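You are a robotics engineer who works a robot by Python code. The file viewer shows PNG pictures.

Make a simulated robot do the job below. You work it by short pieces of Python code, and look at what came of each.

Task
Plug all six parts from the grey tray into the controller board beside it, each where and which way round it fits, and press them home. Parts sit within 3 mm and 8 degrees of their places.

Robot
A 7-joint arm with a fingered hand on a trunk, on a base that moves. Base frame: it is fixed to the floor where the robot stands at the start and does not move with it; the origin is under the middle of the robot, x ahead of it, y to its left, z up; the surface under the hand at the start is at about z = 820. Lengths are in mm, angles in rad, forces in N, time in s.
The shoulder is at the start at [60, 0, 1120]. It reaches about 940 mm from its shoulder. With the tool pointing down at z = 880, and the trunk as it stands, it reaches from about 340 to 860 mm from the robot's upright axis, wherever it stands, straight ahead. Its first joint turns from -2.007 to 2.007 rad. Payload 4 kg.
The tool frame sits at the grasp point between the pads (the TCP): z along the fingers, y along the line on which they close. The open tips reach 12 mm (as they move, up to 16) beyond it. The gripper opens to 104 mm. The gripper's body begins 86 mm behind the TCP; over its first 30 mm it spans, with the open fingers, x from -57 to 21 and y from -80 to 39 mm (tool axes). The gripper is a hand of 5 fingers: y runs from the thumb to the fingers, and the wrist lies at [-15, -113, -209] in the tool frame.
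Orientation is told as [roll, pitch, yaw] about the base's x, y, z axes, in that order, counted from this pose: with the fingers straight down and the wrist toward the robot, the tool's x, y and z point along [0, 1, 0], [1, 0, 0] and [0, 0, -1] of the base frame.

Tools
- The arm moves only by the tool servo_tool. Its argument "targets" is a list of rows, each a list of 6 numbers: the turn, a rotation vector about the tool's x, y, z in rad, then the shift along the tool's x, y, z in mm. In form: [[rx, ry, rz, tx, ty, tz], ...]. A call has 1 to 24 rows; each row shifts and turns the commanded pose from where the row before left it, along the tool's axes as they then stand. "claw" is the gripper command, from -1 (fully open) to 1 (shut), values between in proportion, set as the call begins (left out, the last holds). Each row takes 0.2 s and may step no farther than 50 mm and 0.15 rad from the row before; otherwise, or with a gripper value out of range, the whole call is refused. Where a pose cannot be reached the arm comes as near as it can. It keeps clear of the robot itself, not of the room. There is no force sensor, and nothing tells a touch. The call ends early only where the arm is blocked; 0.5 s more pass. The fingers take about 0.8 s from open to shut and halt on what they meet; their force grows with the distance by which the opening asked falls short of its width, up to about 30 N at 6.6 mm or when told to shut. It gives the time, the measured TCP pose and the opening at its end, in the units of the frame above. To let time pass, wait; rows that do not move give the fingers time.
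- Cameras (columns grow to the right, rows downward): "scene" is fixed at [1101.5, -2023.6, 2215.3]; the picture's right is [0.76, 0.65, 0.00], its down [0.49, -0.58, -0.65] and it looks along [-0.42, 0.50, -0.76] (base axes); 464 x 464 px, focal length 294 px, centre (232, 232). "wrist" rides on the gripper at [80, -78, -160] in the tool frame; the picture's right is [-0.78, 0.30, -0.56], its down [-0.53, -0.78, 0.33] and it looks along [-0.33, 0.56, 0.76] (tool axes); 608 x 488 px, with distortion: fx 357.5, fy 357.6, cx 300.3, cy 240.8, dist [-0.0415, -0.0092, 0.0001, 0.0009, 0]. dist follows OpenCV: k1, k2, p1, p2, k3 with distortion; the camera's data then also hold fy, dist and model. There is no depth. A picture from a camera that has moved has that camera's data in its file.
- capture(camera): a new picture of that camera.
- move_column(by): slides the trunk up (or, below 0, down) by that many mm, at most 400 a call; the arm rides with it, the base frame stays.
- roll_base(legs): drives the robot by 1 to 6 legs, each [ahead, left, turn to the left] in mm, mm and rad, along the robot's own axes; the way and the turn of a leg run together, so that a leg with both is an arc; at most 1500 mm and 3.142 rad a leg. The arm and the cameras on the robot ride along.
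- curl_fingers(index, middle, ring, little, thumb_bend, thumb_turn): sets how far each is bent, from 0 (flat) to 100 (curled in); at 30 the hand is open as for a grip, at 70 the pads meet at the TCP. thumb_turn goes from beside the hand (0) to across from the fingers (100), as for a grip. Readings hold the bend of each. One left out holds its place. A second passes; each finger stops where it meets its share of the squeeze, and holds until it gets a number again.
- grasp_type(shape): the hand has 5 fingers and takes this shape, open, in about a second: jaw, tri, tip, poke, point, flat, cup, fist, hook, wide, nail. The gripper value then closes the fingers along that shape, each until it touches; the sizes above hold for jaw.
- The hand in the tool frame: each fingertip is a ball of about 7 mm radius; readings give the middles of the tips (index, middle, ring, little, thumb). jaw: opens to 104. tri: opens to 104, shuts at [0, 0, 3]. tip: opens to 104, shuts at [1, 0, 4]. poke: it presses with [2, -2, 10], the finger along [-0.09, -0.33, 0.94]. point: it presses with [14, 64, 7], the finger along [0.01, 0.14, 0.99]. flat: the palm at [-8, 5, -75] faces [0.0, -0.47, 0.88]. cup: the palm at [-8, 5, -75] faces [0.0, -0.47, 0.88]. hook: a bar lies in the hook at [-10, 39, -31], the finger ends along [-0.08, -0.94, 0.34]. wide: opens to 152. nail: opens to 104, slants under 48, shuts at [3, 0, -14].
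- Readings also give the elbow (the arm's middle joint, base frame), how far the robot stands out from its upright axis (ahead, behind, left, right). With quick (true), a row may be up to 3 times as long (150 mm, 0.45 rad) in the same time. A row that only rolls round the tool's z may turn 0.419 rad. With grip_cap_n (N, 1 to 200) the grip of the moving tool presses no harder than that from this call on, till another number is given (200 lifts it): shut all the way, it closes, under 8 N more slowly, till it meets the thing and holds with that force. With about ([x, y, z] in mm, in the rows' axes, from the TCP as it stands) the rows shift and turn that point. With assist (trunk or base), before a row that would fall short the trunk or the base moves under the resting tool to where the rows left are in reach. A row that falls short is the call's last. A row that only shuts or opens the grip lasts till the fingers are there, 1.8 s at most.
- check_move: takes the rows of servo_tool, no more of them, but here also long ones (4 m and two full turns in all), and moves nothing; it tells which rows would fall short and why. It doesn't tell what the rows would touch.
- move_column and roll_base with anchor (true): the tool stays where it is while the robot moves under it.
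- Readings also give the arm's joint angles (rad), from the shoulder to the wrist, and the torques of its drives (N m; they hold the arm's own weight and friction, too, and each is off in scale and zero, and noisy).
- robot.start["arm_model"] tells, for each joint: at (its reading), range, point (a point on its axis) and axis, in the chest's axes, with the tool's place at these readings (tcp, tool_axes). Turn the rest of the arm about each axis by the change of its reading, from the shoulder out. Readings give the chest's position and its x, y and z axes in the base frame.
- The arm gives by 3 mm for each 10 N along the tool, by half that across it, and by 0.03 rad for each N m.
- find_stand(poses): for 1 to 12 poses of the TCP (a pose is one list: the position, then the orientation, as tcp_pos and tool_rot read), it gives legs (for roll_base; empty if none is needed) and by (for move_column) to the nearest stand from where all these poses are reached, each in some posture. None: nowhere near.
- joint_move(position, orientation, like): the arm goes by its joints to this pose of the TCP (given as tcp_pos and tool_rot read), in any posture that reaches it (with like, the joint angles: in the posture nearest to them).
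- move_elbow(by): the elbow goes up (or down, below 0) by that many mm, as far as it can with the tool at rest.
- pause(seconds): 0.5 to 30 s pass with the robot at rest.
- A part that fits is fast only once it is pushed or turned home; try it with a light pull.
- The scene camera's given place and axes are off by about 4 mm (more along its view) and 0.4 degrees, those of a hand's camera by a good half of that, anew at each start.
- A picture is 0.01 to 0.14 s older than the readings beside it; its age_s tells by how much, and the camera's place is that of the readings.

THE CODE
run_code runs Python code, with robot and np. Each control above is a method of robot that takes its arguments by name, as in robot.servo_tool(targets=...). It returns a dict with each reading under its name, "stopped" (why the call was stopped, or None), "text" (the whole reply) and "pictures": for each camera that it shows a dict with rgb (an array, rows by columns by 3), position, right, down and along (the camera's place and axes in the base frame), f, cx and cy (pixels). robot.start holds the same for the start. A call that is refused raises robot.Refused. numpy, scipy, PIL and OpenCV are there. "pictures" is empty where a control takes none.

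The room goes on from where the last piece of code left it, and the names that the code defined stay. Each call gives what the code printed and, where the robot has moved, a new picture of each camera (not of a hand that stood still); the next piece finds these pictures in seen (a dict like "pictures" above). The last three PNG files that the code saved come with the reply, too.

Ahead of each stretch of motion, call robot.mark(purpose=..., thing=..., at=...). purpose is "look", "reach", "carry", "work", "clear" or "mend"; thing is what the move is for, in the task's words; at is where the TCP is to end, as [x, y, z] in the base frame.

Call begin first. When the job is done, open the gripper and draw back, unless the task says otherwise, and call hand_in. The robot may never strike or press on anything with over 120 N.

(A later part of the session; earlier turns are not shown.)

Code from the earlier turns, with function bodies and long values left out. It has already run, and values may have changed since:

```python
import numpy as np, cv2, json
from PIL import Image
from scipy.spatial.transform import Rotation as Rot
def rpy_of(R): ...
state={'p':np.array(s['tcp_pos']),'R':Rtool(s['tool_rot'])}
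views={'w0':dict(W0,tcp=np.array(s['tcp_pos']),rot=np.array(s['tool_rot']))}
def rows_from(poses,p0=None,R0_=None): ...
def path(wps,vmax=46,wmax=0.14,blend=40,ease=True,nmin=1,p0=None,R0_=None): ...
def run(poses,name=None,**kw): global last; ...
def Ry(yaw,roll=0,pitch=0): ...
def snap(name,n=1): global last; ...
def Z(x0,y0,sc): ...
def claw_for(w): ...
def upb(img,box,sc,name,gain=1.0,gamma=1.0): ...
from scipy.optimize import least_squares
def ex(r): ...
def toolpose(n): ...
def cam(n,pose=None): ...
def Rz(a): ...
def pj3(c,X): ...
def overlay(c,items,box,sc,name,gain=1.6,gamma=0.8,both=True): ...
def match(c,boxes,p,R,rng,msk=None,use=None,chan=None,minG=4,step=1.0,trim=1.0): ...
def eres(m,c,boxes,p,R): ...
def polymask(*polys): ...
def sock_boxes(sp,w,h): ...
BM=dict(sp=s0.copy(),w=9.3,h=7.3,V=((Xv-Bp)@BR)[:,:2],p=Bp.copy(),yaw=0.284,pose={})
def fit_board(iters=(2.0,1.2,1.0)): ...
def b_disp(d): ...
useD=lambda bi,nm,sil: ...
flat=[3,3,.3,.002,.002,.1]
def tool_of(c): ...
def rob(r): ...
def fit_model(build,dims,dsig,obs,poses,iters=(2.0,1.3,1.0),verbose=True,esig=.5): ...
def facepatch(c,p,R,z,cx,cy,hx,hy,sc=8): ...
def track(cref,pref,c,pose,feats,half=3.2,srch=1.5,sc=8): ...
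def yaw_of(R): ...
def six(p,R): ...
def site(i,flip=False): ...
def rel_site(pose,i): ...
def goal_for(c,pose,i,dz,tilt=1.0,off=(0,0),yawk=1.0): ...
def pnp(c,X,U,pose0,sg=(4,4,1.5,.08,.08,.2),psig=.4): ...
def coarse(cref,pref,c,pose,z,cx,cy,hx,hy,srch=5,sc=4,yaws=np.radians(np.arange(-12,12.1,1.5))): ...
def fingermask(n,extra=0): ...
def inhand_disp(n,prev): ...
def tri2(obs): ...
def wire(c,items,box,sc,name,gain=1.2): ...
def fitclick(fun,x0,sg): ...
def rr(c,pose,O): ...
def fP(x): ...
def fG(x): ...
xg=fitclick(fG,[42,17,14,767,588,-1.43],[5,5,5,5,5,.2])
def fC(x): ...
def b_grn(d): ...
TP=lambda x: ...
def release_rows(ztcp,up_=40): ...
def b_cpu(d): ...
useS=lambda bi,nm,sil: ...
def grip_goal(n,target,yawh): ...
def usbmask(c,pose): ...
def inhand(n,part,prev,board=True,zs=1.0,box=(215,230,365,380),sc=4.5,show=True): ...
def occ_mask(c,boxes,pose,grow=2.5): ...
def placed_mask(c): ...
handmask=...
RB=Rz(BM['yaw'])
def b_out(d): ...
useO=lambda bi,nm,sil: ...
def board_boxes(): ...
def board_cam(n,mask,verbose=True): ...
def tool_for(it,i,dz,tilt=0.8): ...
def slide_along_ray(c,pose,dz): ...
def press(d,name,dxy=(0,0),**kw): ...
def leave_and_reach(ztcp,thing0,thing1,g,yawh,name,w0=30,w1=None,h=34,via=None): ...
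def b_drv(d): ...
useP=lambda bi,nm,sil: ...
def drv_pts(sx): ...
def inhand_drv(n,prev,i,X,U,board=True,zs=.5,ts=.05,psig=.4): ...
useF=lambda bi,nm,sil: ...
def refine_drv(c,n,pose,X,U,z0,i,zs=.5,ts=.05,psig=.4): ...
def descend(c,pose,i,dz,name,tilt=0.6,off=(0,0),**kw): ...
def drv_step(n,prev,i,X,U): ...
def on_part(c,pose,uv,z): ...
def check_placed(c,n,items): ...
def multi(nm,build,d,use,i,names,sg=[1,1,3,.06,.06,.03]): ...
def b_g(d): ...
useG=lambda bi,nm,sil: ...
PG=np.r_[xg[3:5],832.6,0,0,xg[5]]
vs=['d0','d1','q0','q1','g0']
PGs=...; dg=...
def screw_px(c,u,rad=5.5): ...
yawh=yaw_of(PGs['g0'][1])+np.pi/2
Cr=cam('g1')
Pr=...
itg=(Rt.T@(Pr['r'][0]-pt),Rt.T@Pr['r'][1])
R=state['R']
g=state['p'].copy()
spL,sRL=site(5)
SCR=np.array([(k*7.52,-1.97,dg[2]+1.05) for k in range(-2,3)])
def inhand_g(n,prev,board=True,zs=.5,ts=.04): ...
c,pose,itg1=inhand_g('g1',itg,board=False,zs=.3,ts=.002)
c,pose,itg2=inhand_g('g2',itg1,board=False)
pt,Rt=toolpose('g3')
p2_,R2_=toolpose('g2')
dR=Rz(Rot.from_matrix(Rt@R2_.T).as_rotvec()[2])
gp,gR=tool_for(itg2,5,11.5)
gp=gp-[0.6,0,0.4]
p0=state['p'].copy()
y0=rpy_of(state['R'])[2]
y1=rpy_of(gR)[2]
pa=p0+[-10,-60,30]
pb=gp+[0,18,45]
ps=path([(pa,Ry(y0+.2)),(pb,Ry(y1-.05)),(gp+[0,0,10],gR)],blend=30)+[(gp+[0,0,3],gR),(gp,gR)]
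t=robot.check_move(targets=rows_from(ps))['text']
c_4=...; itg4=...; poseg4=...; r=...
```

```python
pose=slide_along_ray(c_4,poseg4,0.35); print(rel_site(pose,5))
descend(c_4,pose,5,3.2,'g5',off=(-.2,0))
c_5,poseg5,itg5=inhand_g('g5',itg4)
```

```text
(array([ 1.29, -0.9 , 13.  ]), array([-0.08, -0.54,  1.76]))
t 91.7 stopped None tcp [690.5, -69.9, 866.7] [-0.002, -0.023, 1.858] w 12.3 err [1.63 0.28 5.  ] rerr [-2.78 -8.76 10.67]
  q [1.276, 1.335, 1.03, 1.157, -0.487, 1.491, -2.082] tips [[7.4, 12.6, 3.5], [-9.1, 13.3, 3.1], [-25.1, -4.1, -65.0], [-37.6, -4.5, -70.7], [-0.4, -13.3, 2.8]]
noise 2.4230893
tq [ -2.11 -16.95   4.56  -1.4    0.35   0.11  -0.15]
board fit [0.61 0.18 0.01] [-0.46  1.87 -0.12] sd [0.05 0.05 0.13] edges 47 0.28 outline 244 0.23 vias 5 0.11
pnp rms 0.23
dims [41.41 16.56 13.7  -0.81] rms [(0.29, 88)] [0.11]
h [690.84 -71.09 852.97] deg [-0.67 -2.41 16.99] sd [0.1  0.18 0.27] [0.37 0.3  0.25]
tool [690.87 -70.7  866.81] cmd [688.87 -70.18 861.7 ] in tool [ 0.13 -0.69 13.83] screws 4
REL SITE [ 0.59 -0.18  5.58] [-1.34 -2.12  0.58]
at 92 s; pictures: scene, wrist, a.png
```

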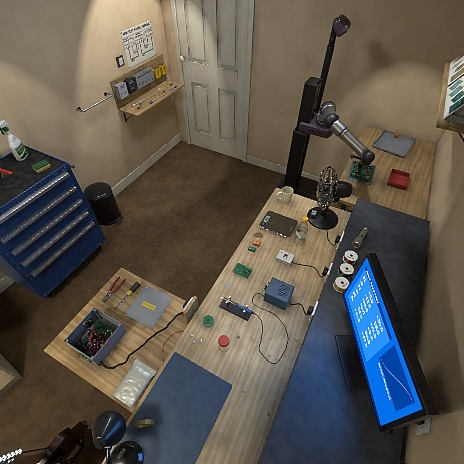

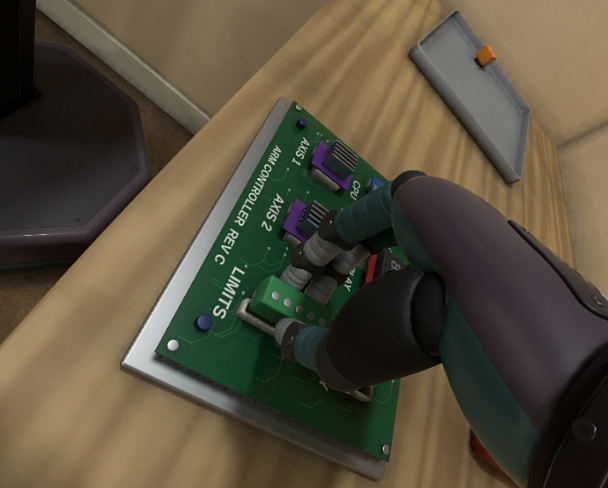

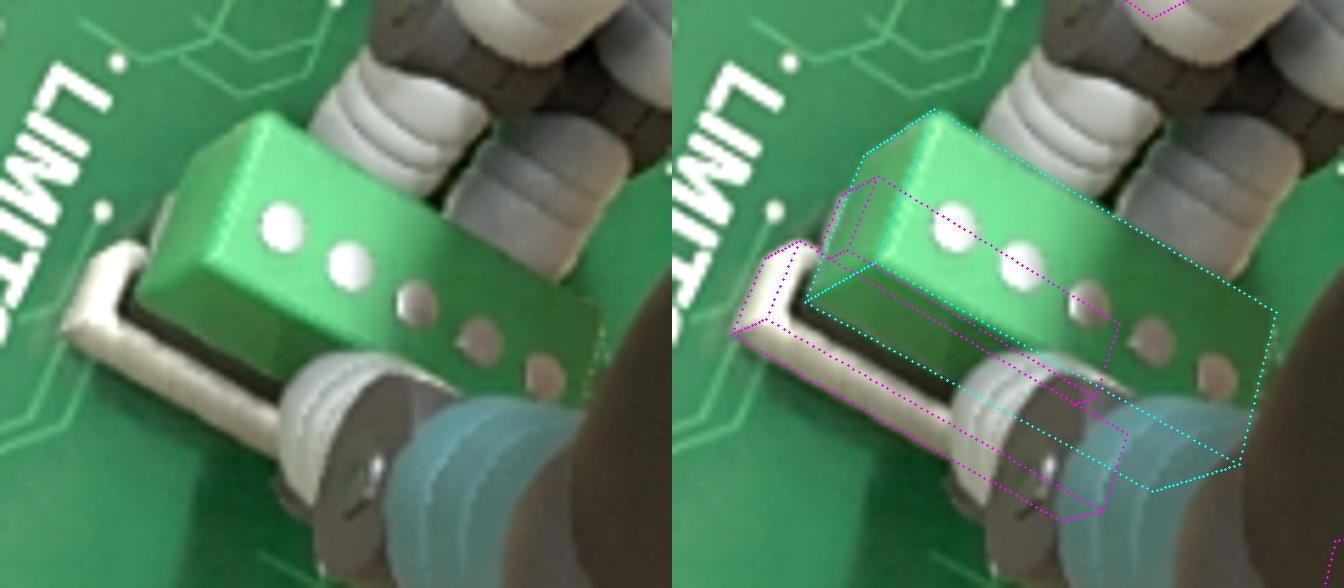

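```python
robot.mark(purpose="work",thing="terminal block",at=[690.5,-70.5,861])
R=Rz(np.radians(-.4))@state['R']; p0=state['p']+RB@[-1.0,0.1,0]
r=run([(p0+[0,0,0.5],R),(p0+[0,0,-3.5],R),(p0+[0,0,-7],R)],'g6'); print('tq',r['joint torques'])
c_6,poseg6,itg6=inhand_g('g6',itg5,zs=1)
```

```text
t 92.8 stopped None tcp [687.7, -70.9, 862.0] [-0.001, -0.024, 1.844] w 13.1 err [-0.18 -0.54  7.3 ] rerr [-2.18 -7.5   3.67]
  q [1.279, 1.34, 1.025, 1.162, -0.487, 1.477, -2.079] tips [[7.4, 12.6, 3.5], [-7.6, 12.0, 2.8], [-25.1, -4.1, -65.0], [-37.6, -4.5, -70.7], [-0.3, -15.5, 3.1]]
noise 4.6407447
tq [-2.35, -13.46, 2.52, -0.19, -0.14, -0.8, -0.19]
board fit [ 1.27 -0.39  0.95] [-0.21  1.28  0.99] sd [0.05 0.06 0.13] edges 38 0.38 outline 231 0.21 vias 4 0.09
pnp rms 0.86
dims [41.41 16.56 13.7  -0.81] rms [(0.37, 77)] [0.08]
h [689.61 -72.98 851.63] deg [-1.29 -9.49 16.01] sd [0.11 0.22 0.37] [0.48 0.32 0.28]
tool [689.18 -71.17 862.63] cmd [687.88 -70.36 854.7 ] in tool [ 0.09 -2.13 10.95] screws 5
REL SITE [-1.14 -1.65  4.24] [-3.89 -8.75 -0.4 ]
at 93 s; pictures: scene, wrist, a.png
```

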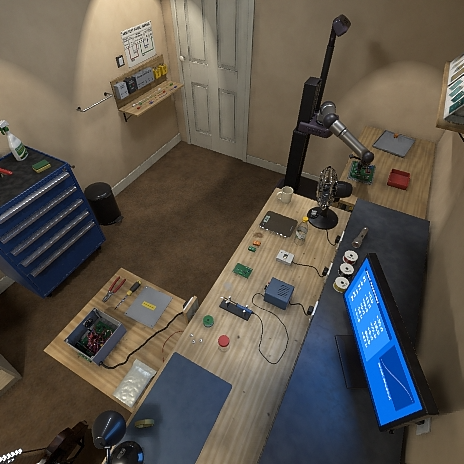

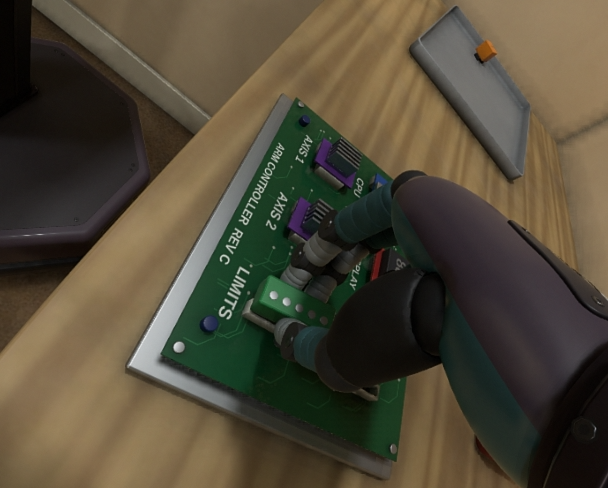

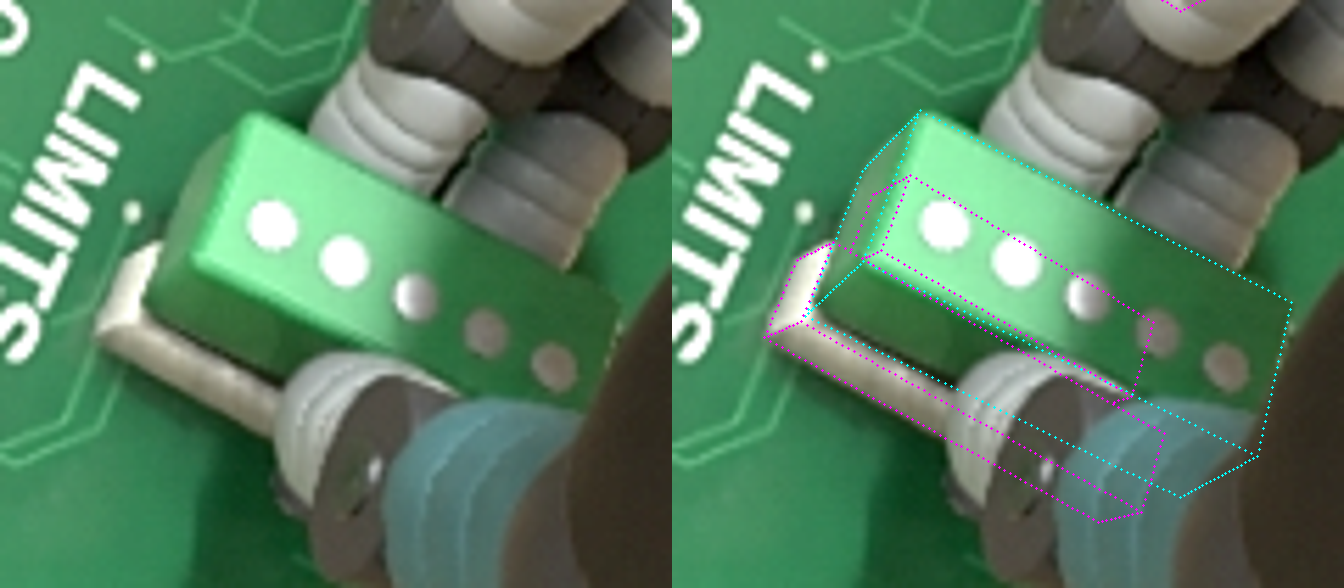

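```python
v,_=snap('g6',8)
c_6,poseg6,itg6=inhand_g('g6',itg6,zs=2,ts=.15)
upb(views['g6']['rgb'],(235,262,345,345),11,'b.png',1.7,.8)
overlay(c_6,[(b_grn([41.4,16.56,13.7]),*poseg6,(0,255,255))],(235,262,345,345),11,'c.png',1.7,both=False)
sp,sR=site(5)
for nm,pose in(('g4',poseg4),('g5',poseg5),('g6',poseg6)):
    X=np.array([(-19,-5.25,-8),(19,-5.25,-8),(-14,5.25,-8),(14,5.25,-8)]); print(nm,((X@pose[1].T+pose[0]-sp)@sR-X).round(2).tolist())
```

```text
noise 1.9162154
board fit [ 1.28 -0.42  0.94] [-0.03  1.29  1.09] sd [0.05 0.06 0.13] edges 32 0.36 outline 230 0.21 vias 4 0.09
pnp rms 0.07
dims [41.41 16.56 13.7  -0.81] rms [(0.37, 79)] [0.08]
h [689.47 -73.26 852.19] deg [-0.94 -9.65 16.01] sd [0.11 0.23 0.39] [0.47 0.33 0.27]
tool [689.19 -71.19 862.62] cmd [687.88 -70.36 854.7 ] in tool [ 0.3  -2.32 10.38] screws 5
REL SITE [-1.34 -1.88  4.8 ] [-3.6  -9.01 -0.4 ]
g4 [[1.7, -1.32, 12.48], [1.68, -0.15, 12.83], [1.38, -1.17, 12.51], [1.37, -0.31, 12.77]]
g5 [[0.95, -0.56, 5.02], [0.92, -0.16, 6.41], [0.84, -0.52, 4.95], [0.82, -0.22, 5.98]]
g6 [[0.08, -2.34, 2.27], [-0.39, -2.41, 8.22], [0.14, -2.37, 2.4], [-0.2, -2.42, 6.79]]
at 93 s; pictures: a.png, b.png, c.png
```

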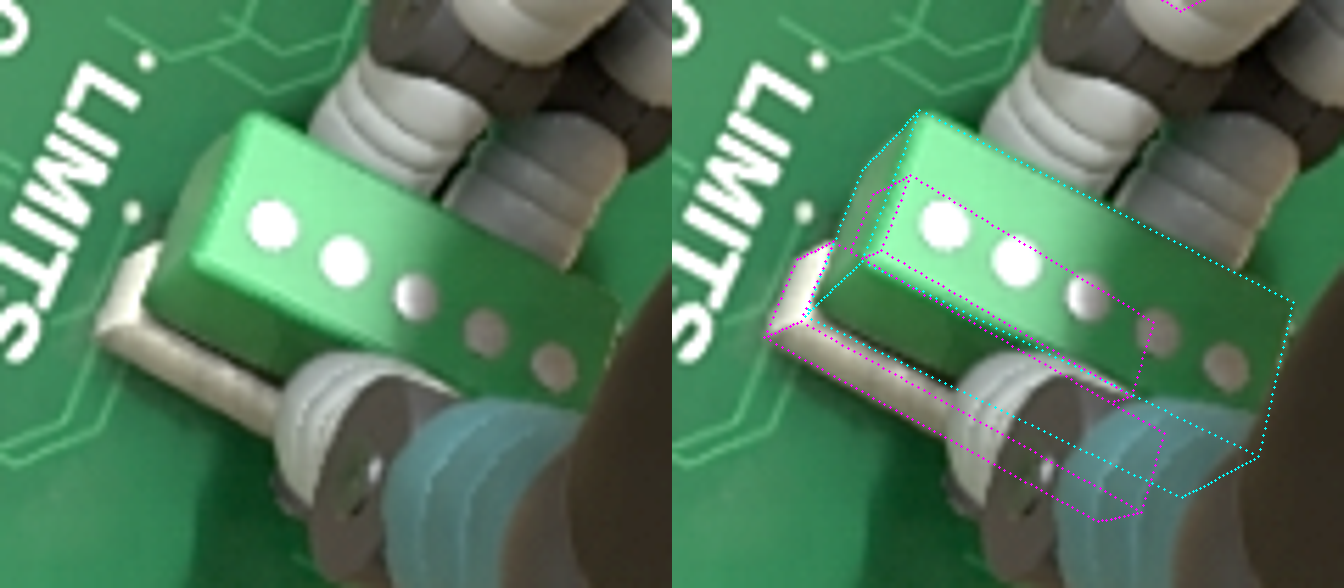

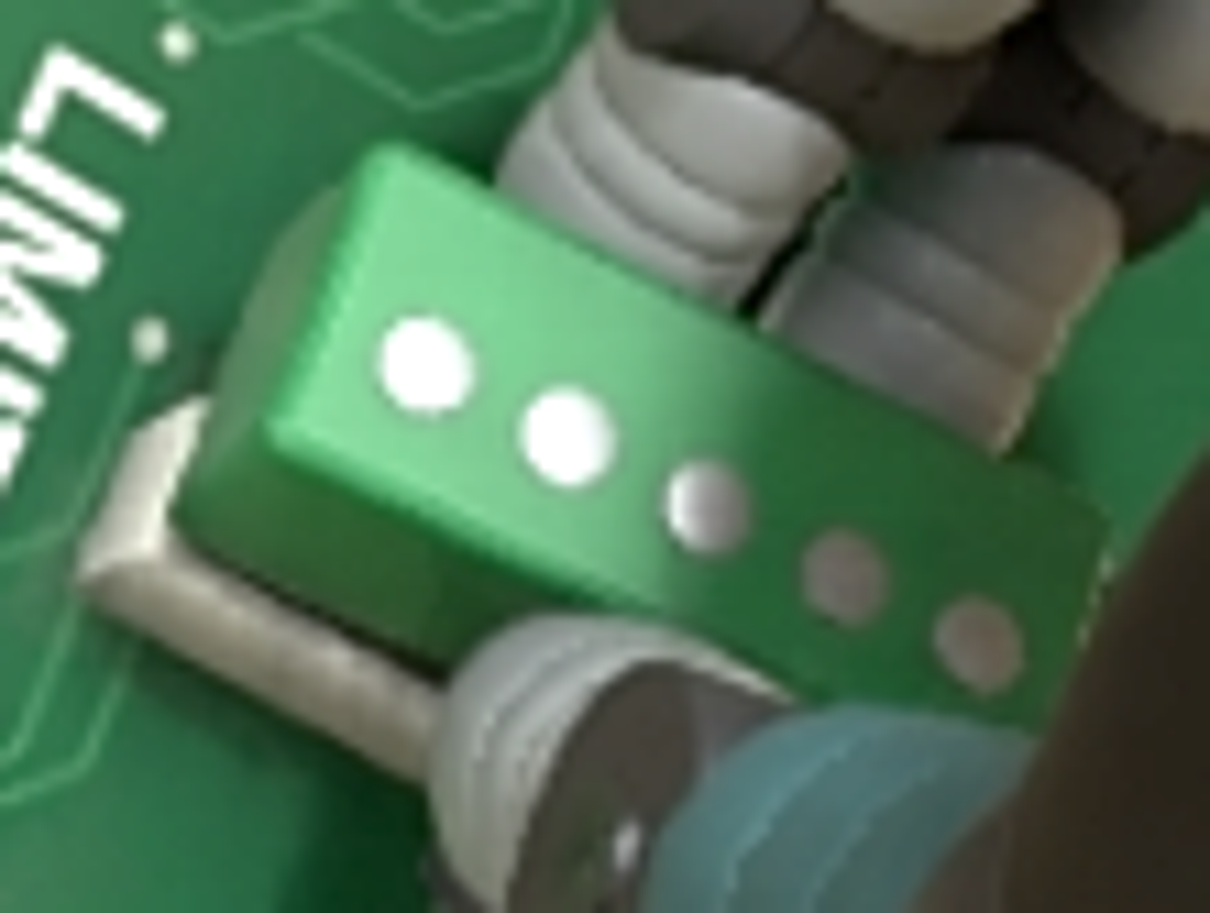

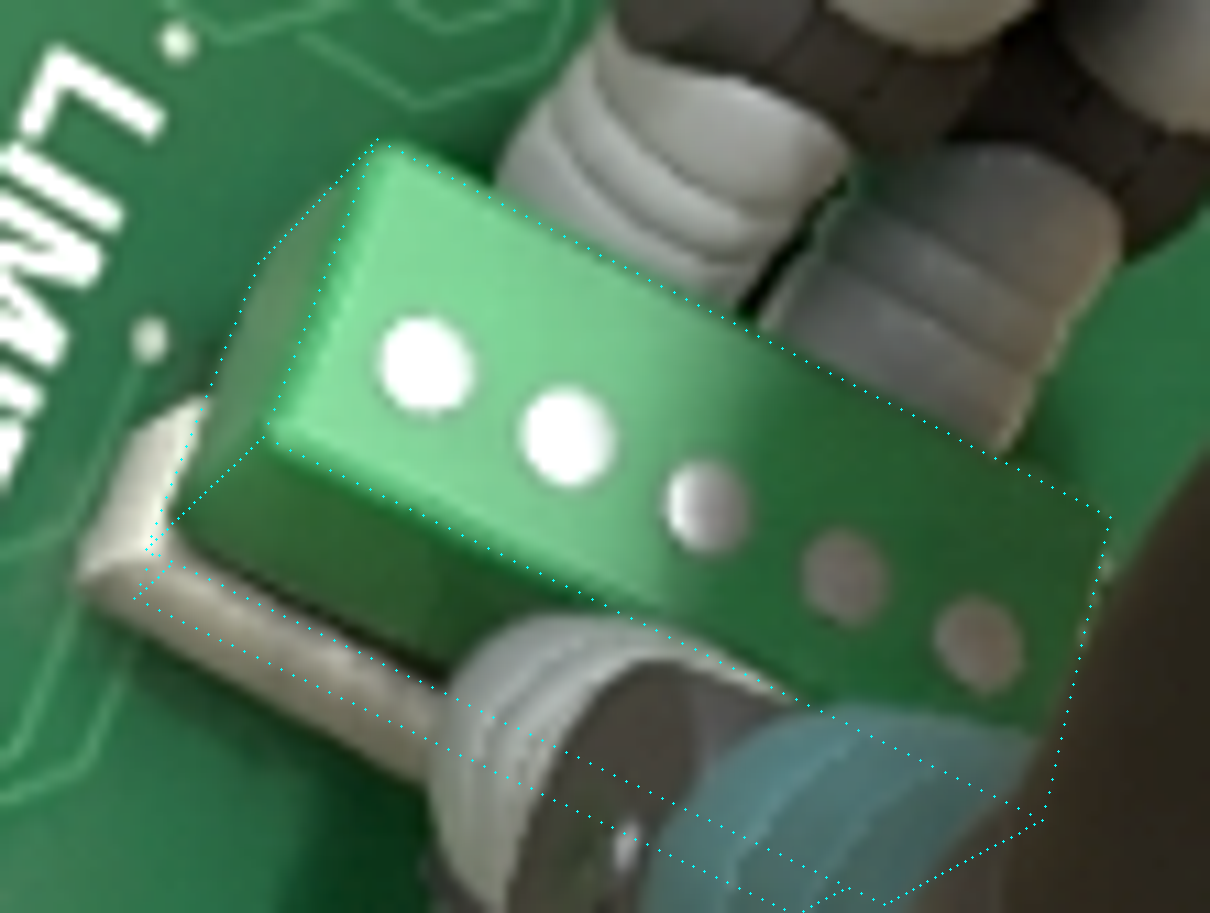

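```python
Gc=Z(235,262,11); a,b,h,zb=dg
def fit_g_site(c,X,U,y0=(0,0,3,0,-.14,0),sg=(2,.3,4,.015,.2,.01)):
    sp,sR=site(5); y0=np.array(y0);sg=np.array(sg)
    PRx=lambda y:(sp+sR@y[:3],sR@ex([y[3],y[4],0])@Rz(y[5]))
    def f(z):
        p,R=PRx(y0+z*sg); return np.r_[z,(pj3(c,np.array(X)@R.T+p)-np.array(U)).ravel()/.3]
    sol=least_squares(f,np.zeros(6)); y=y0+sol.x*sg; print('res',(sol.fun[6:]*.3).round(1),'pose',y[:3],np.degrees(y[3:]))
    pose=PRx(y); Xs=np.array([(-19,-5.25,-8),(19,-5.25,-8),(-14,5.25,-8),(14,5.25,-8)]); print(((Xs@pose[1].T+pose[0]-sp)@sR-Xs).round(2).tolist()); return pose
Us=[Gc(425,364),Gc(568,437),Gc(707,507),Gc(845,576),Gc(978,643)]
pose=fit_g_site(c_6,list(SCR)+[(-a/2,-b/2,zb),(-a/2,b/2,h),(a/2,b/2,h)],Us+[Gc(163,523),Gc(378,133),Gc(1116,517)])
overlay(c_6,[(b_g(dg),*pose,(0,255,255))],(235,262,345,345),11,'c.png',1.7,both=False)
```

```text
res [ 0.   0.1 -0.1 -0.1 -0.1 -0.  -0.2 -0.  -0.   0.  -0.2  0.2  0.6  0.1  0.  -0.4] pose [-0.6  -0.18  3.63] [ 0.34 -9.76 -0.57]
[[0.98, 0.07, 0.49], [0.43, -0.33, 6.92], [1.0, 0.02, 1.41], [0.6, -0.27, 6.15]]
at 93 s; pictures: c.png
```

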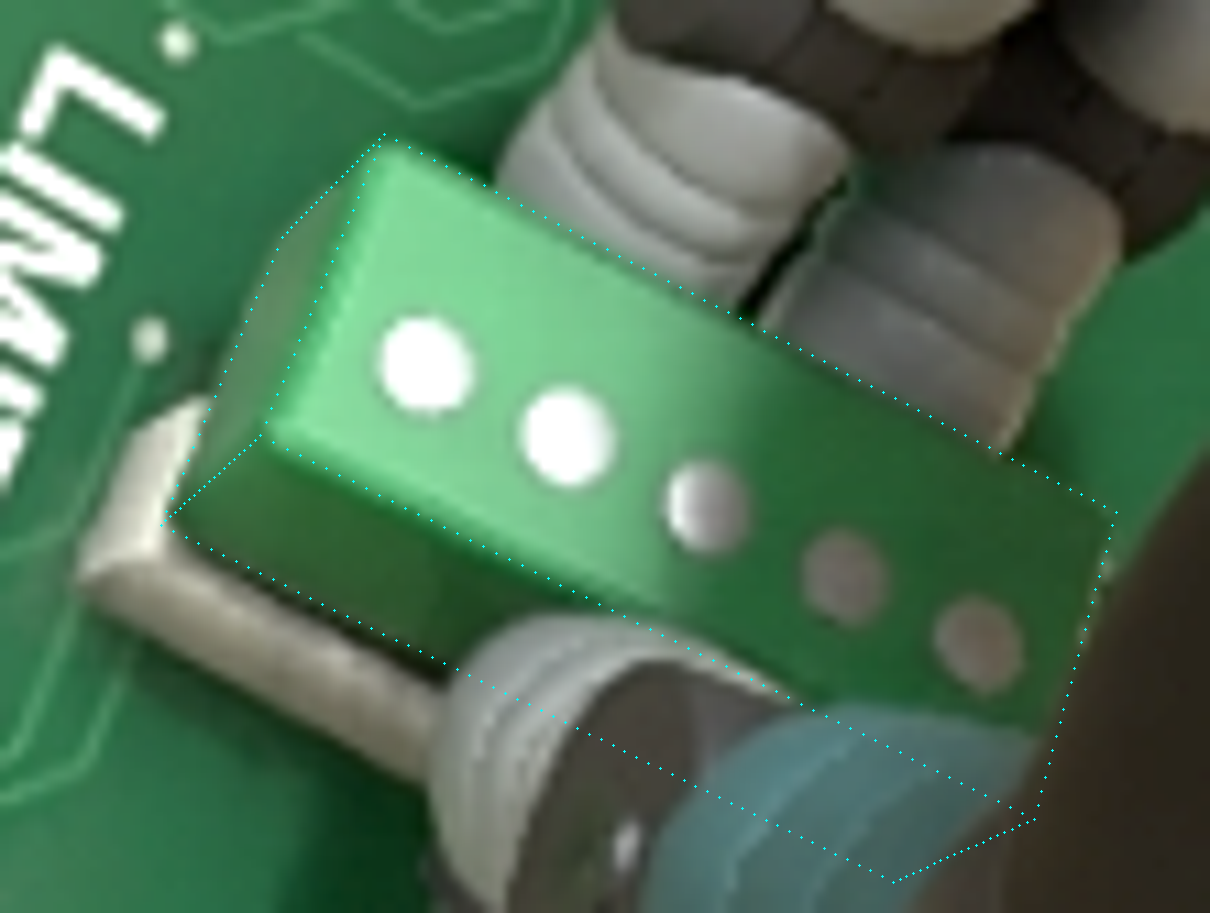

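```python
robot.mark(purpose="mend",thing="terminal block",at=[690.3,-70.8,865])
sp,sR=site(5); pt,Rt=tool_of(c_6); far=pose[0]+pose[1]@[19,0,-8]
freeoff=np.array([1.4,-0.4,2.0])   # where the tool stands against its command in free air here
poses=[]
for f_,dx in((0,-.3),(.5,-.9),(1,-1.3)):
    dR=ex(sR@[0,np.radians(9.0)*f_,0]); p=far+dR@(pt-far)+sR@[dx,0.2,-0.5]
    poses.append((p-freeoff,dR@state['R']))
print([p for p,_ in poses],state['p'])
r=run(poses,'g7',grip_cap_n=18); print('tq',r['joint torques'])
p_,R_=tool_of(c_6); itg6=(R_.T@(pose[0]-p_),R_.T@pose[1])
c_7,poseg7,itg7=inhand_g('g7',itg6,zs=.7,ts=.1)
upb(views['g7']['rgb'],(235,262,345,345),11,'b.png',1.7,.8)
```

```text
[array([687.44, -70.68, 860.12]), array([688.15, -70.47, 861.68]), array([689.17, -70.18, 863.13])] [687.88 -70.36 854.7 ]
t 93.9 stopped None tcp [690.6, -70.0, 864.0] [0.158, -0.021, 1.84] w 13.2 err [1.43 0.18 0.87] rerr [-2.7  -5.67  3.92]
  q [1.171, 1.349, 0.967, 1.044, -0.485, 1.602, -1.995] tips [[7.4, 12.6, 3.5], [-9.4, 11.9, 3.3], [-25.1, -4.1, -65.0], [-37.6, -4.5, -70.7], [0.1, -13.7, 3.7]]
noise 3.580891
tq [-1.88, -20.4, 5.37, -1.76, 0.91, 0.94, 0.03]
board fit [ 1.79 -0.26  0.41] [-0.14  0.19  1.54] sd [0.05 0.05 0.12] edges 42 0.21 outline 255 0.22 vias 5 0.17
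pnp rms 0.14
dims [41.41 16.56 13.7  -0.81] rms [(0.21, 77)] [0.04]
h [690.54 -71.83 852.91] deg [-0.78  1.19 16.29] sd [0.07 0.22 0.43] [0.42 0.34 0.27]
tool [692.16 -70.64 864.71] cmd [689.17 -70.18 863.13] in tool [ 0.   -0.95 11.94] screws 4
REL SITE [ 0.08 -0.8   5.52] [-0.42  1.36 -0.12]
at 94 s; pictures: scene, wrist, a.png, b.png
```

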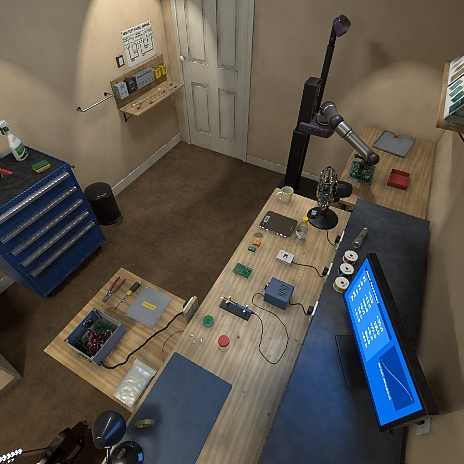

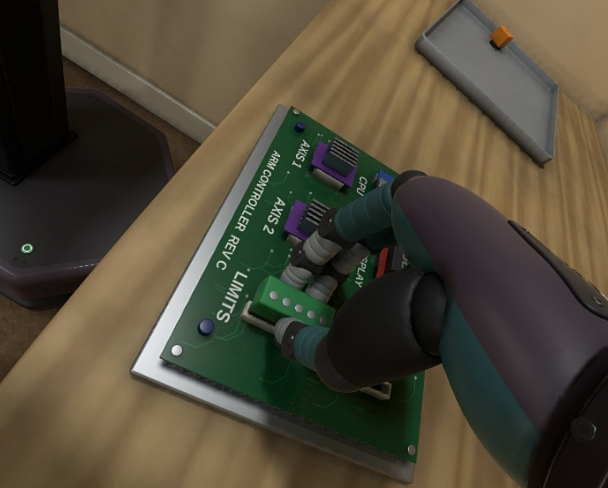

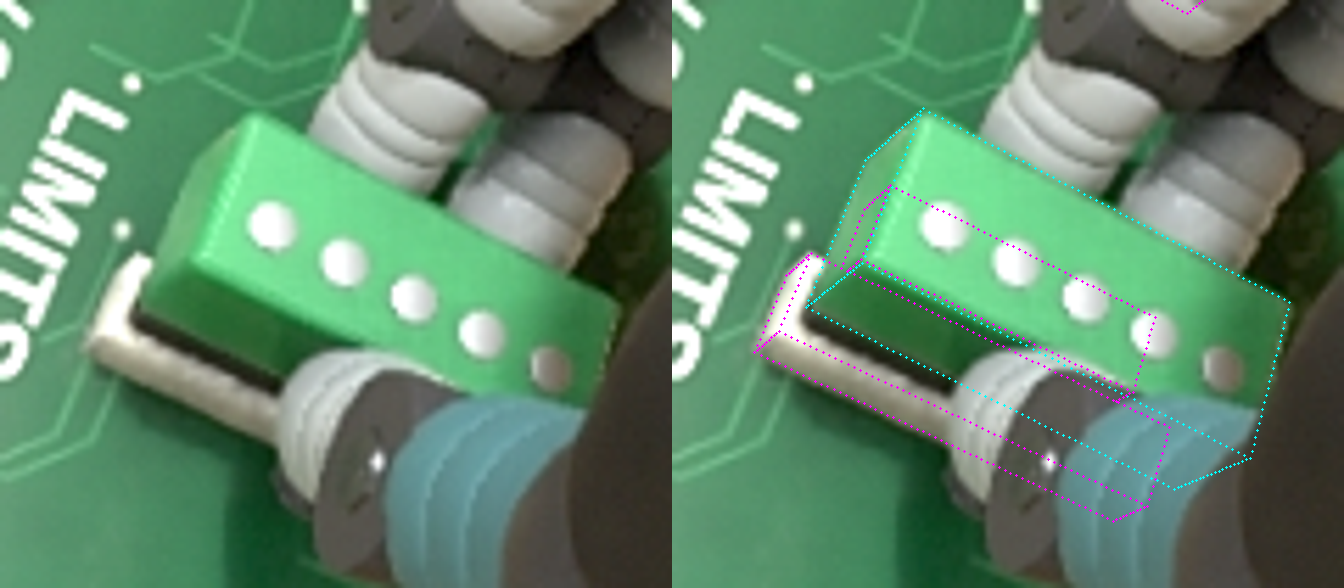

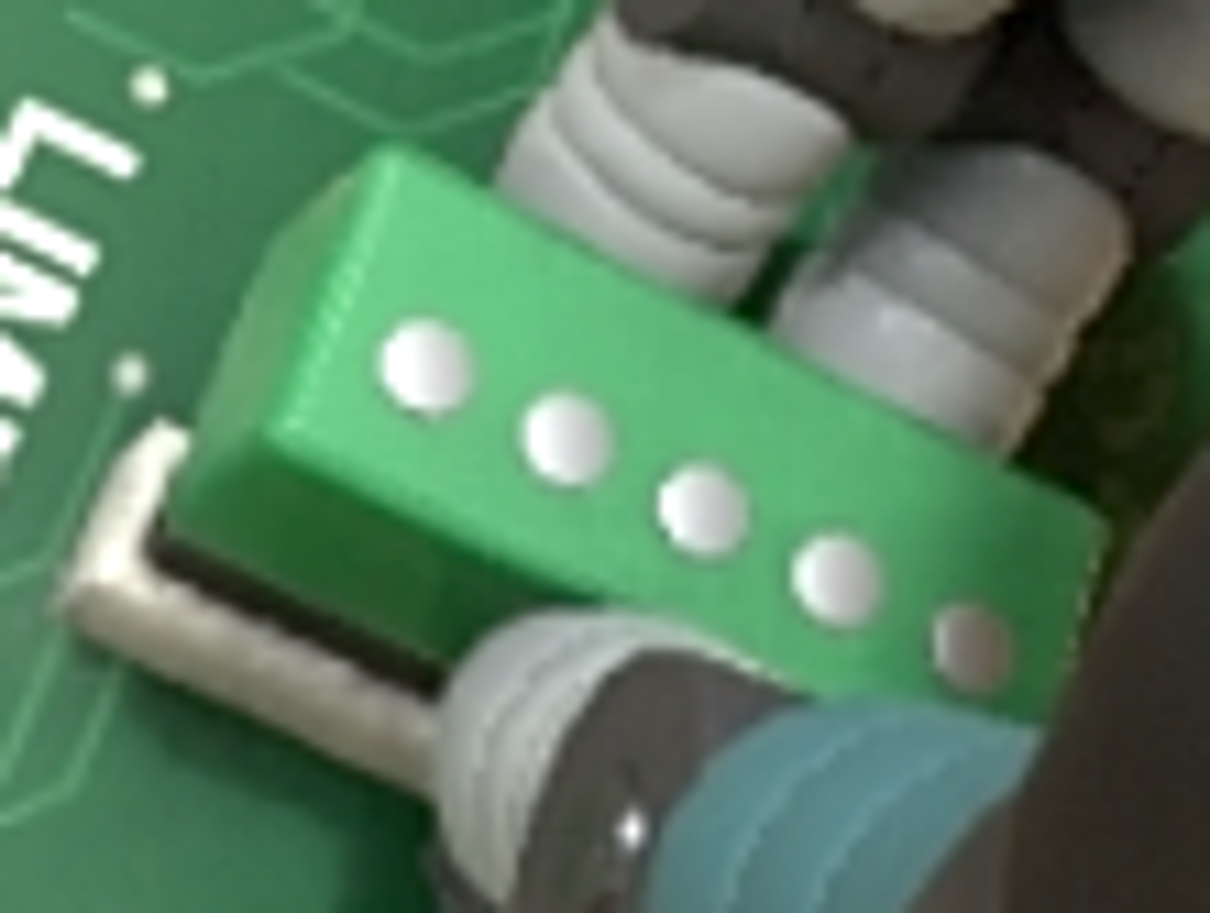

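```python
robot.mark(purpose="work",thing="terminal block",at=[691.5,-70.6,859.5])
press(7,'g8',(0.2,0))
c_8,poseg8,itg8=inhand_g('g8',itg7,zs=.7,ts=.1)
```

```text
t 94.7 stopped None tcp [691.6, -69.7, 863.1] [0.163, -0.018, 1.841] w 13.3 err [2.24 0.42 6.97] rerr [-6.91 -1.64  5.04]
  q [1.169, 1.367, 0.986, 1.037, -0.511, 1.607, -1.983] tips [[7.4, 12.6, 3.5], [-9.4, 11.9, 3.3], [-25.1, -4.1, -65.0], [-37.6, -4.5, -70.7], [-0.7, -14.5, 1.6]]
noise 3.6956859
tq [ -1.25 -15.62   3.47  -0.6    0.2    0.06  -0.15]
board fit [ 1.06 -0.54 -0.01] [-1.    1.89  2.08] sd [0.05 0.05 0.12] edges 37 0.23 outline 254 0.23 vias 4 0.26
pnp rms 0.07
dims [41.41 16.56 13.7  -0.81] rms [(0.29, 85)] [0.05]
h [690.72 -71.37 851.88] deg [-1.94  2.83 16.18] sd [0.07 0.2  0.38] [0.4  0.33 0.26]
tool [692.58 -70.21 863.  ] cmd [689.36 -70.12 856.13] in tool [ 0.26 -0.81 11.31] screws 4
REL SITE [ 0.39 -0.42  4.49] [-1.07  3.26 -0.23]
at 95 s; pictures: scene, wrist, a.png
```

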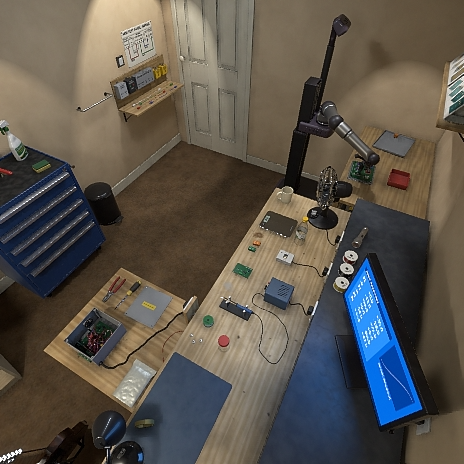

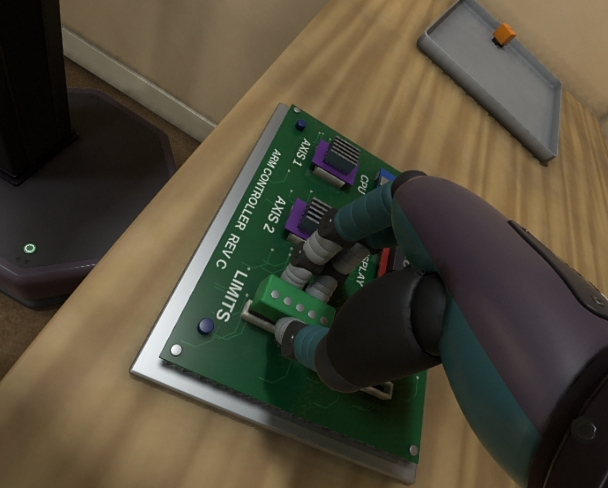

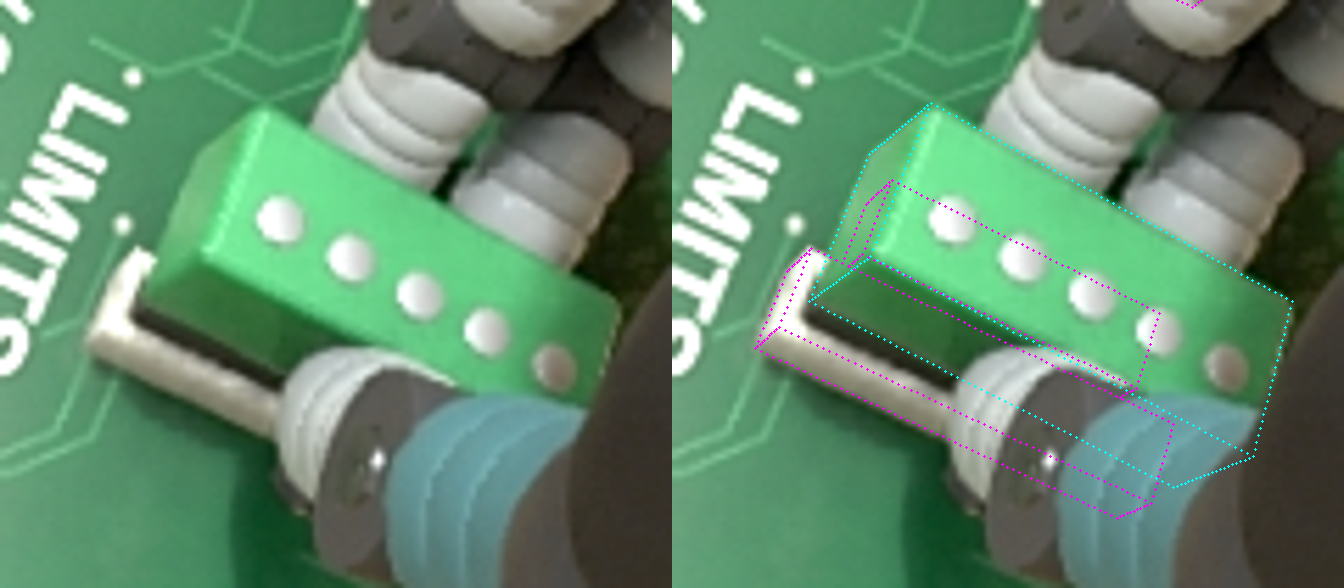

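```python
v,_=snap('g8',8); c_8['rgb']=v['rgb']
def strip_ov(c,pose,name):
    x0,y0,x1,y1=236,292,280,336; sc=14
    im=np.array(Image.fromarray((np.clip(c['rgb'][y0:y1,x0:x1]/255*1.3,0,1)**.7*255).astype(np.uint8)).resize((44*sc,44*sc),Image.BICUBIC)); raw=im.copy()
    def ln(X,col):
        for a_,b_ in zip(X[:-1],X[1:]):
            for u in (pj3(c,a_+(b_-a_)*np.linspace(0,1,int(np.linalg.norm(b_-a_)*3)+2)[:,None])-[x0,y0]+.5)*sc: cv2.circle(im,(int(u[0]),int(u[1])),1,col,-1)
    x,y,L=BM['sp'][11]; RB=Rz(BM['yaw'])
    ln(np.array([(x+L/2-1.6,y-2.8,BM['h']),(x-L/2+1.6,y-2.8,BM['h']),(x-L/2+1.6,y+2.8,BM['h'])])@RB.T+BM['p'],(255,0,255))
    ln(np.array([(19,-7.75,-8),(-19,-7.75,-8),(-19,-7.75,-1.6),(-19,-7.75,-8),(-19,-2.75,-8)])@pose[1].T+pose[0],(0,255,255))
    return np.hstack([raw,im])
Image.fromarray(np.vstack([strip_ov(c_5,poseg5,''),strip_ov(c_8,poseg8,'')])).save('a.png')
for nm,pose in(('g7',poseg7),('g8',poseg8)):
    X=np.array([(-19,-5.25,-8),(19,-5.25,-8),(-14,5.25,-8),(14,5.25,-8)]); print(nm,((X@pose[1].T+pose[0]-sp)@sR-X).round(2).tolist())
```

```text
noise 3.5696898
g7 [[-0.11, -0.82, 6.01], [-0.12, -0.9, 5.11], [-0.09, -0.83, 5.82], [-0.1, -0.89, 5.15]]
g8 [[-0.06, -0.48, 5.68], [-0.12, -0.65, 3.52], [-0.03, -0.51, 5.2], [-0.07, -0.63, 3.61]]
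at 95 s; pictures: a.png
```

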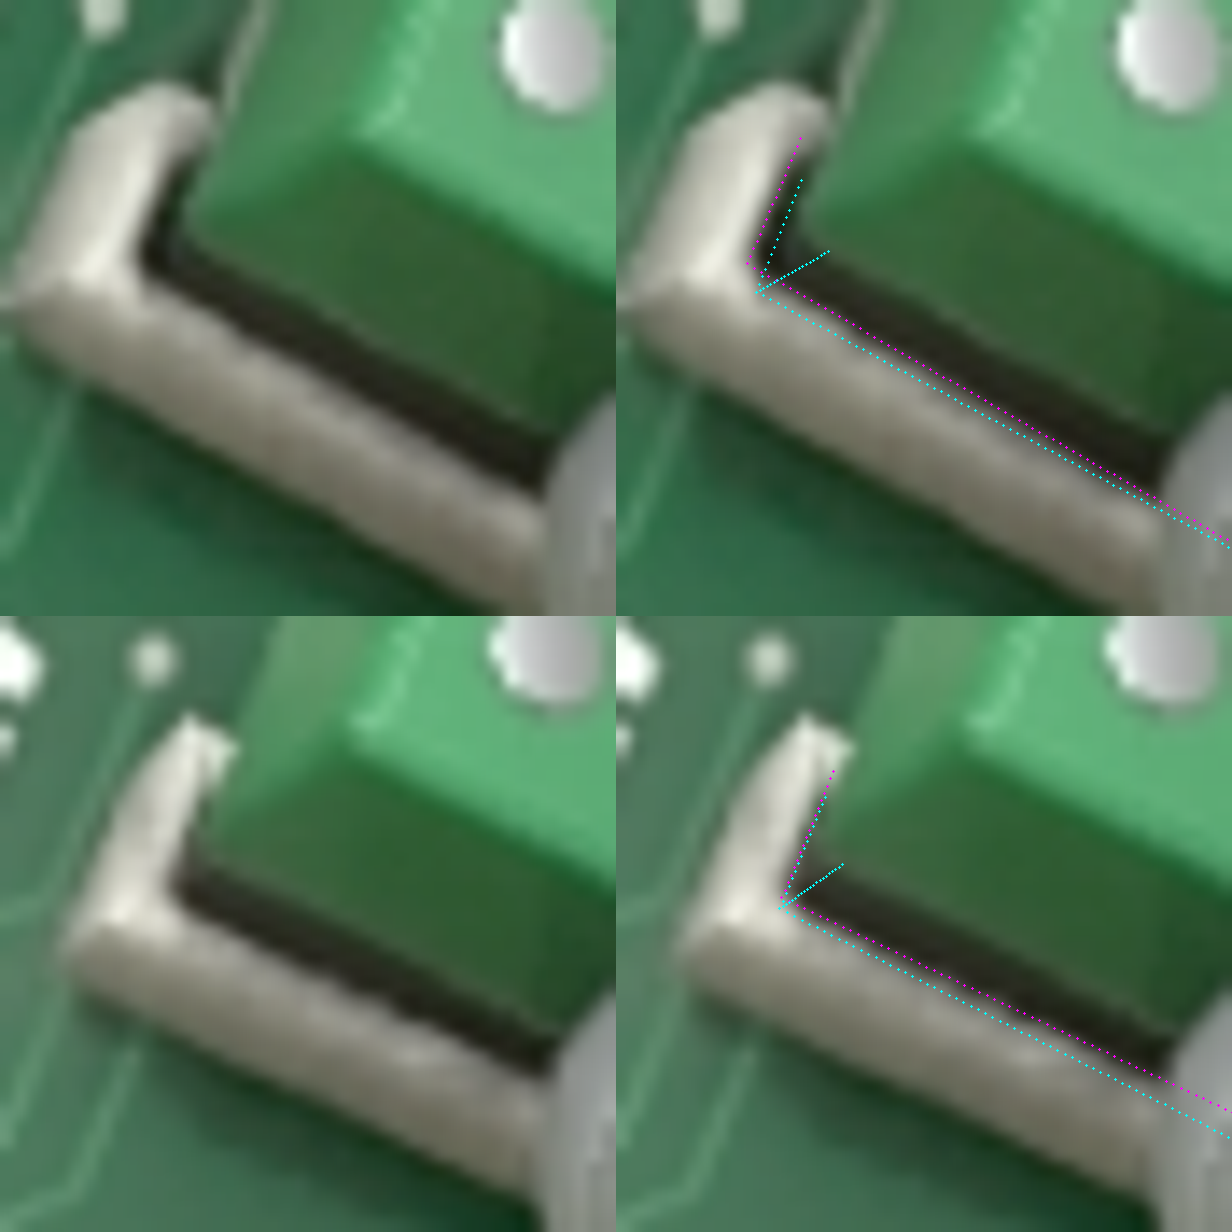

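```python
pt,Rt=tool_of(c_8); piv=poseg8[0]+poseg8[1]@[0,0,-4]; poses=[]
for f_ in(.5,1):
    dR=ex(sR@[0,np.radians(-3.2)*f_,0]); poses.append((state['p']+(piv+dR@(pt-piv)-pt)+sR@[0.7,0,-6*f_],dR@state['R']))
r=run(poses,'g9'); print('tq',r['joint torques'])
c_9,poseg9,itg9=inhand_g('g9',itg8,zs=.7,ts=.1)
```

```text
t 95.7 stopped None tcp [690.5, -69.4, 858.5] [0.107, -0.017, 1.84] w 13.4 err [1.28 0.76 8.26] rerr [-8.94 -2.35  2.6 ]
  q [1.206, 1.367, 1.002, 1.077, -0.511, 1.559, -2.014] tips [[8.3, 12.3, 2.4], [-9.4, 11.9, 3.3], [-25.1, -4.1, -65.0], [-37.6, -4.5, -70.7], [-0.7, -14.5, 1.6]]
noise 1.4454837
tq [-2.01, -13.66, 2.7, -0.12, 0.11, -0.72, -0.26]
board fit [ 0.8  -0.89  0.16] [-0.46  1.34  2.18] sd [0.05 0.05 0.13] edges 19 0.25 outline 249 0.18 vias 4 0.15
pnp rms 0.08
dims [41.41 16.56 13.7  -0.81] rms [(0.19, 84)] [0.07]
h [690.43 -72.13 848.47] deg [-1.72 -0.6  16.24] sd [0.07 0.17 0.31] [0.39 0.31 0.23]
tool [691.88 -70.58 858.81] cmd [689.22 -70.16 850.24] in tool [ 0.69 -1.3  10.46] screws 5
REL SITE [-0.11 -1.07  1.08] [-1.82 -0.09 -0.17]
at 96 s; pictures: scene, wrist, a.png
```

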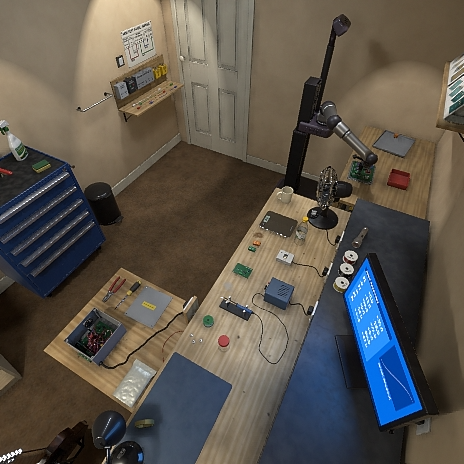

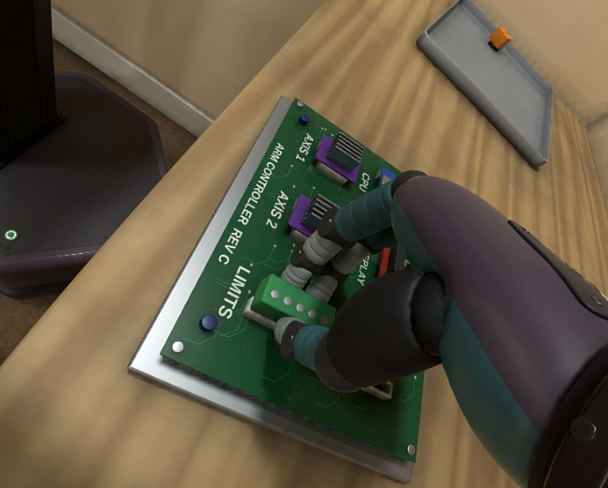

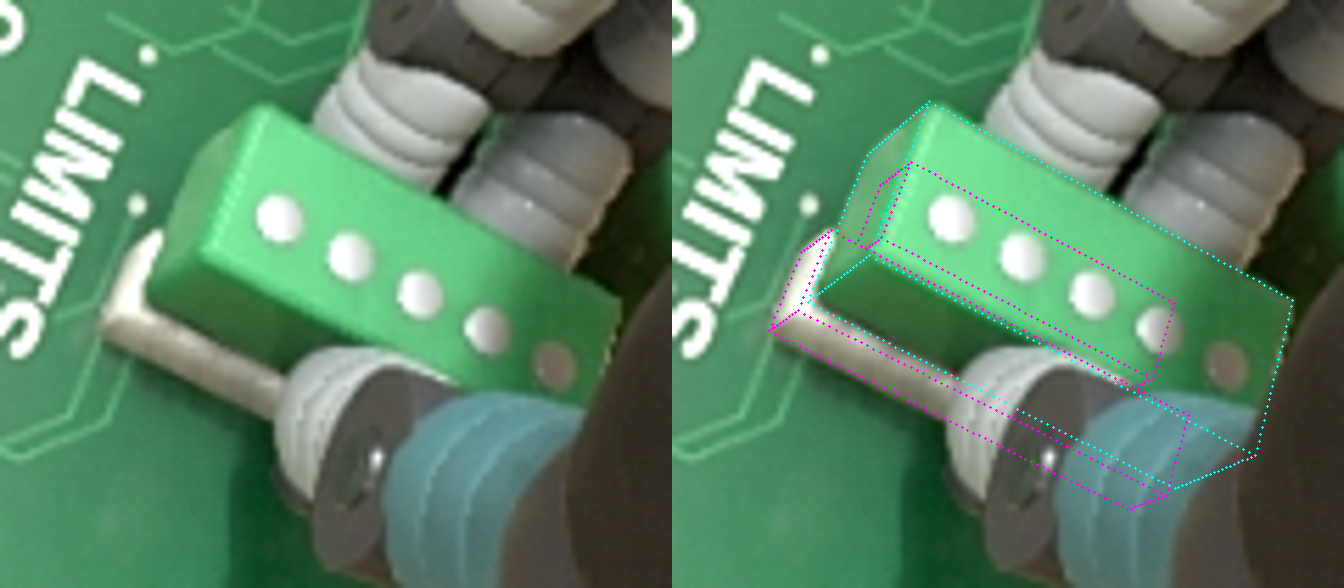

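```python
press(4.5,'g10')
c_10,poseg10,itg10=inhand_g('g10',itg9,zs=.7,ts=.1)
for c,pose in((c_9,poseg9),(c_10,poseg10)):
    U=np.array([screw_px(c,w) for w in pj3(c,SCR@pose[1].T+pose[0])]); fit_g_site(c,SCR,U,y0=(0,0,0,0,0,0),sg=(.4,.2,4,.005,.1,.01))
```

```text
t 96.3 stopped None tcp [691.5, -69.7, 858.6] [0.104, -0.02, 1.842] w 13.8 err [ 2.28  0.46 12.86] rerr [-5.25 -4.45  4.53]
  q [1.206, 1.368, 1.0, 1.077, -0.511, 1.555, -2.018] tips [[8.3, 12.3, 2.4], [-9.4, 11.9, 3.3], [-25.1, -4.1, -65.0], [-37.6, -4.5, -70.7], [-0.7, -14.5, 1.6]]
noise 3.1934237
tq [ -2.46 -10.44   1.04   0.93  -0.48  -1.3   -0.36]
board fit [ 0.62 -0.03  0.08] [0.02 2.45 1.48] sd [0.05 0.05 0.13] edges 21 0.33 outline 255 0.21 vias 3 0.11
pnp rms 0.04
dims [41.41 16.56 13.7  -0.81] rms [(0.22, 81)] [0.09]
h [690.41 -72.12 848.38] deg [-1.71 -0.46 16.34] sd [0.08 0.22 0.41] [0.41 0.34 0.27]
tool [691.8  -70.49 858.14] cmd [689.22 -70.16 845.74] in tool [ 0.75 -1.39  9.86] screws 4
REL SITE [-0.12 -1.05  1.  ] [-1.77  0.04 -0.07]
res [ 0.1  0.1  0.1 -0.   0.  -0.1 -0.  -0.1 -0.2 -0.1] pose [ 0.24 -0.11  0.16] [ 0.06 -0.03 -0.29]
[[0.22, -0.0, 0.15], [0.22, -0.2, 0.17], [0.27, -0.03, 0.16], [0.27, -0.17, 0.18]]
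res [ 0.1  0.1  0.1  0.  -0.   0.  -0.1 -0.1 -0.2 -0.2] pose [ 0.29 -0.13  0.09] [ 0.07 -0.05 -0.4 ]
[[0.26, 0.01, 0.07], [0.25, -0.26, 0.1], [0.33, -0.03, 0.09], [0.33, -0.22, 0.11]]
at 96 s; pictures: scene, wrist, a.png
```

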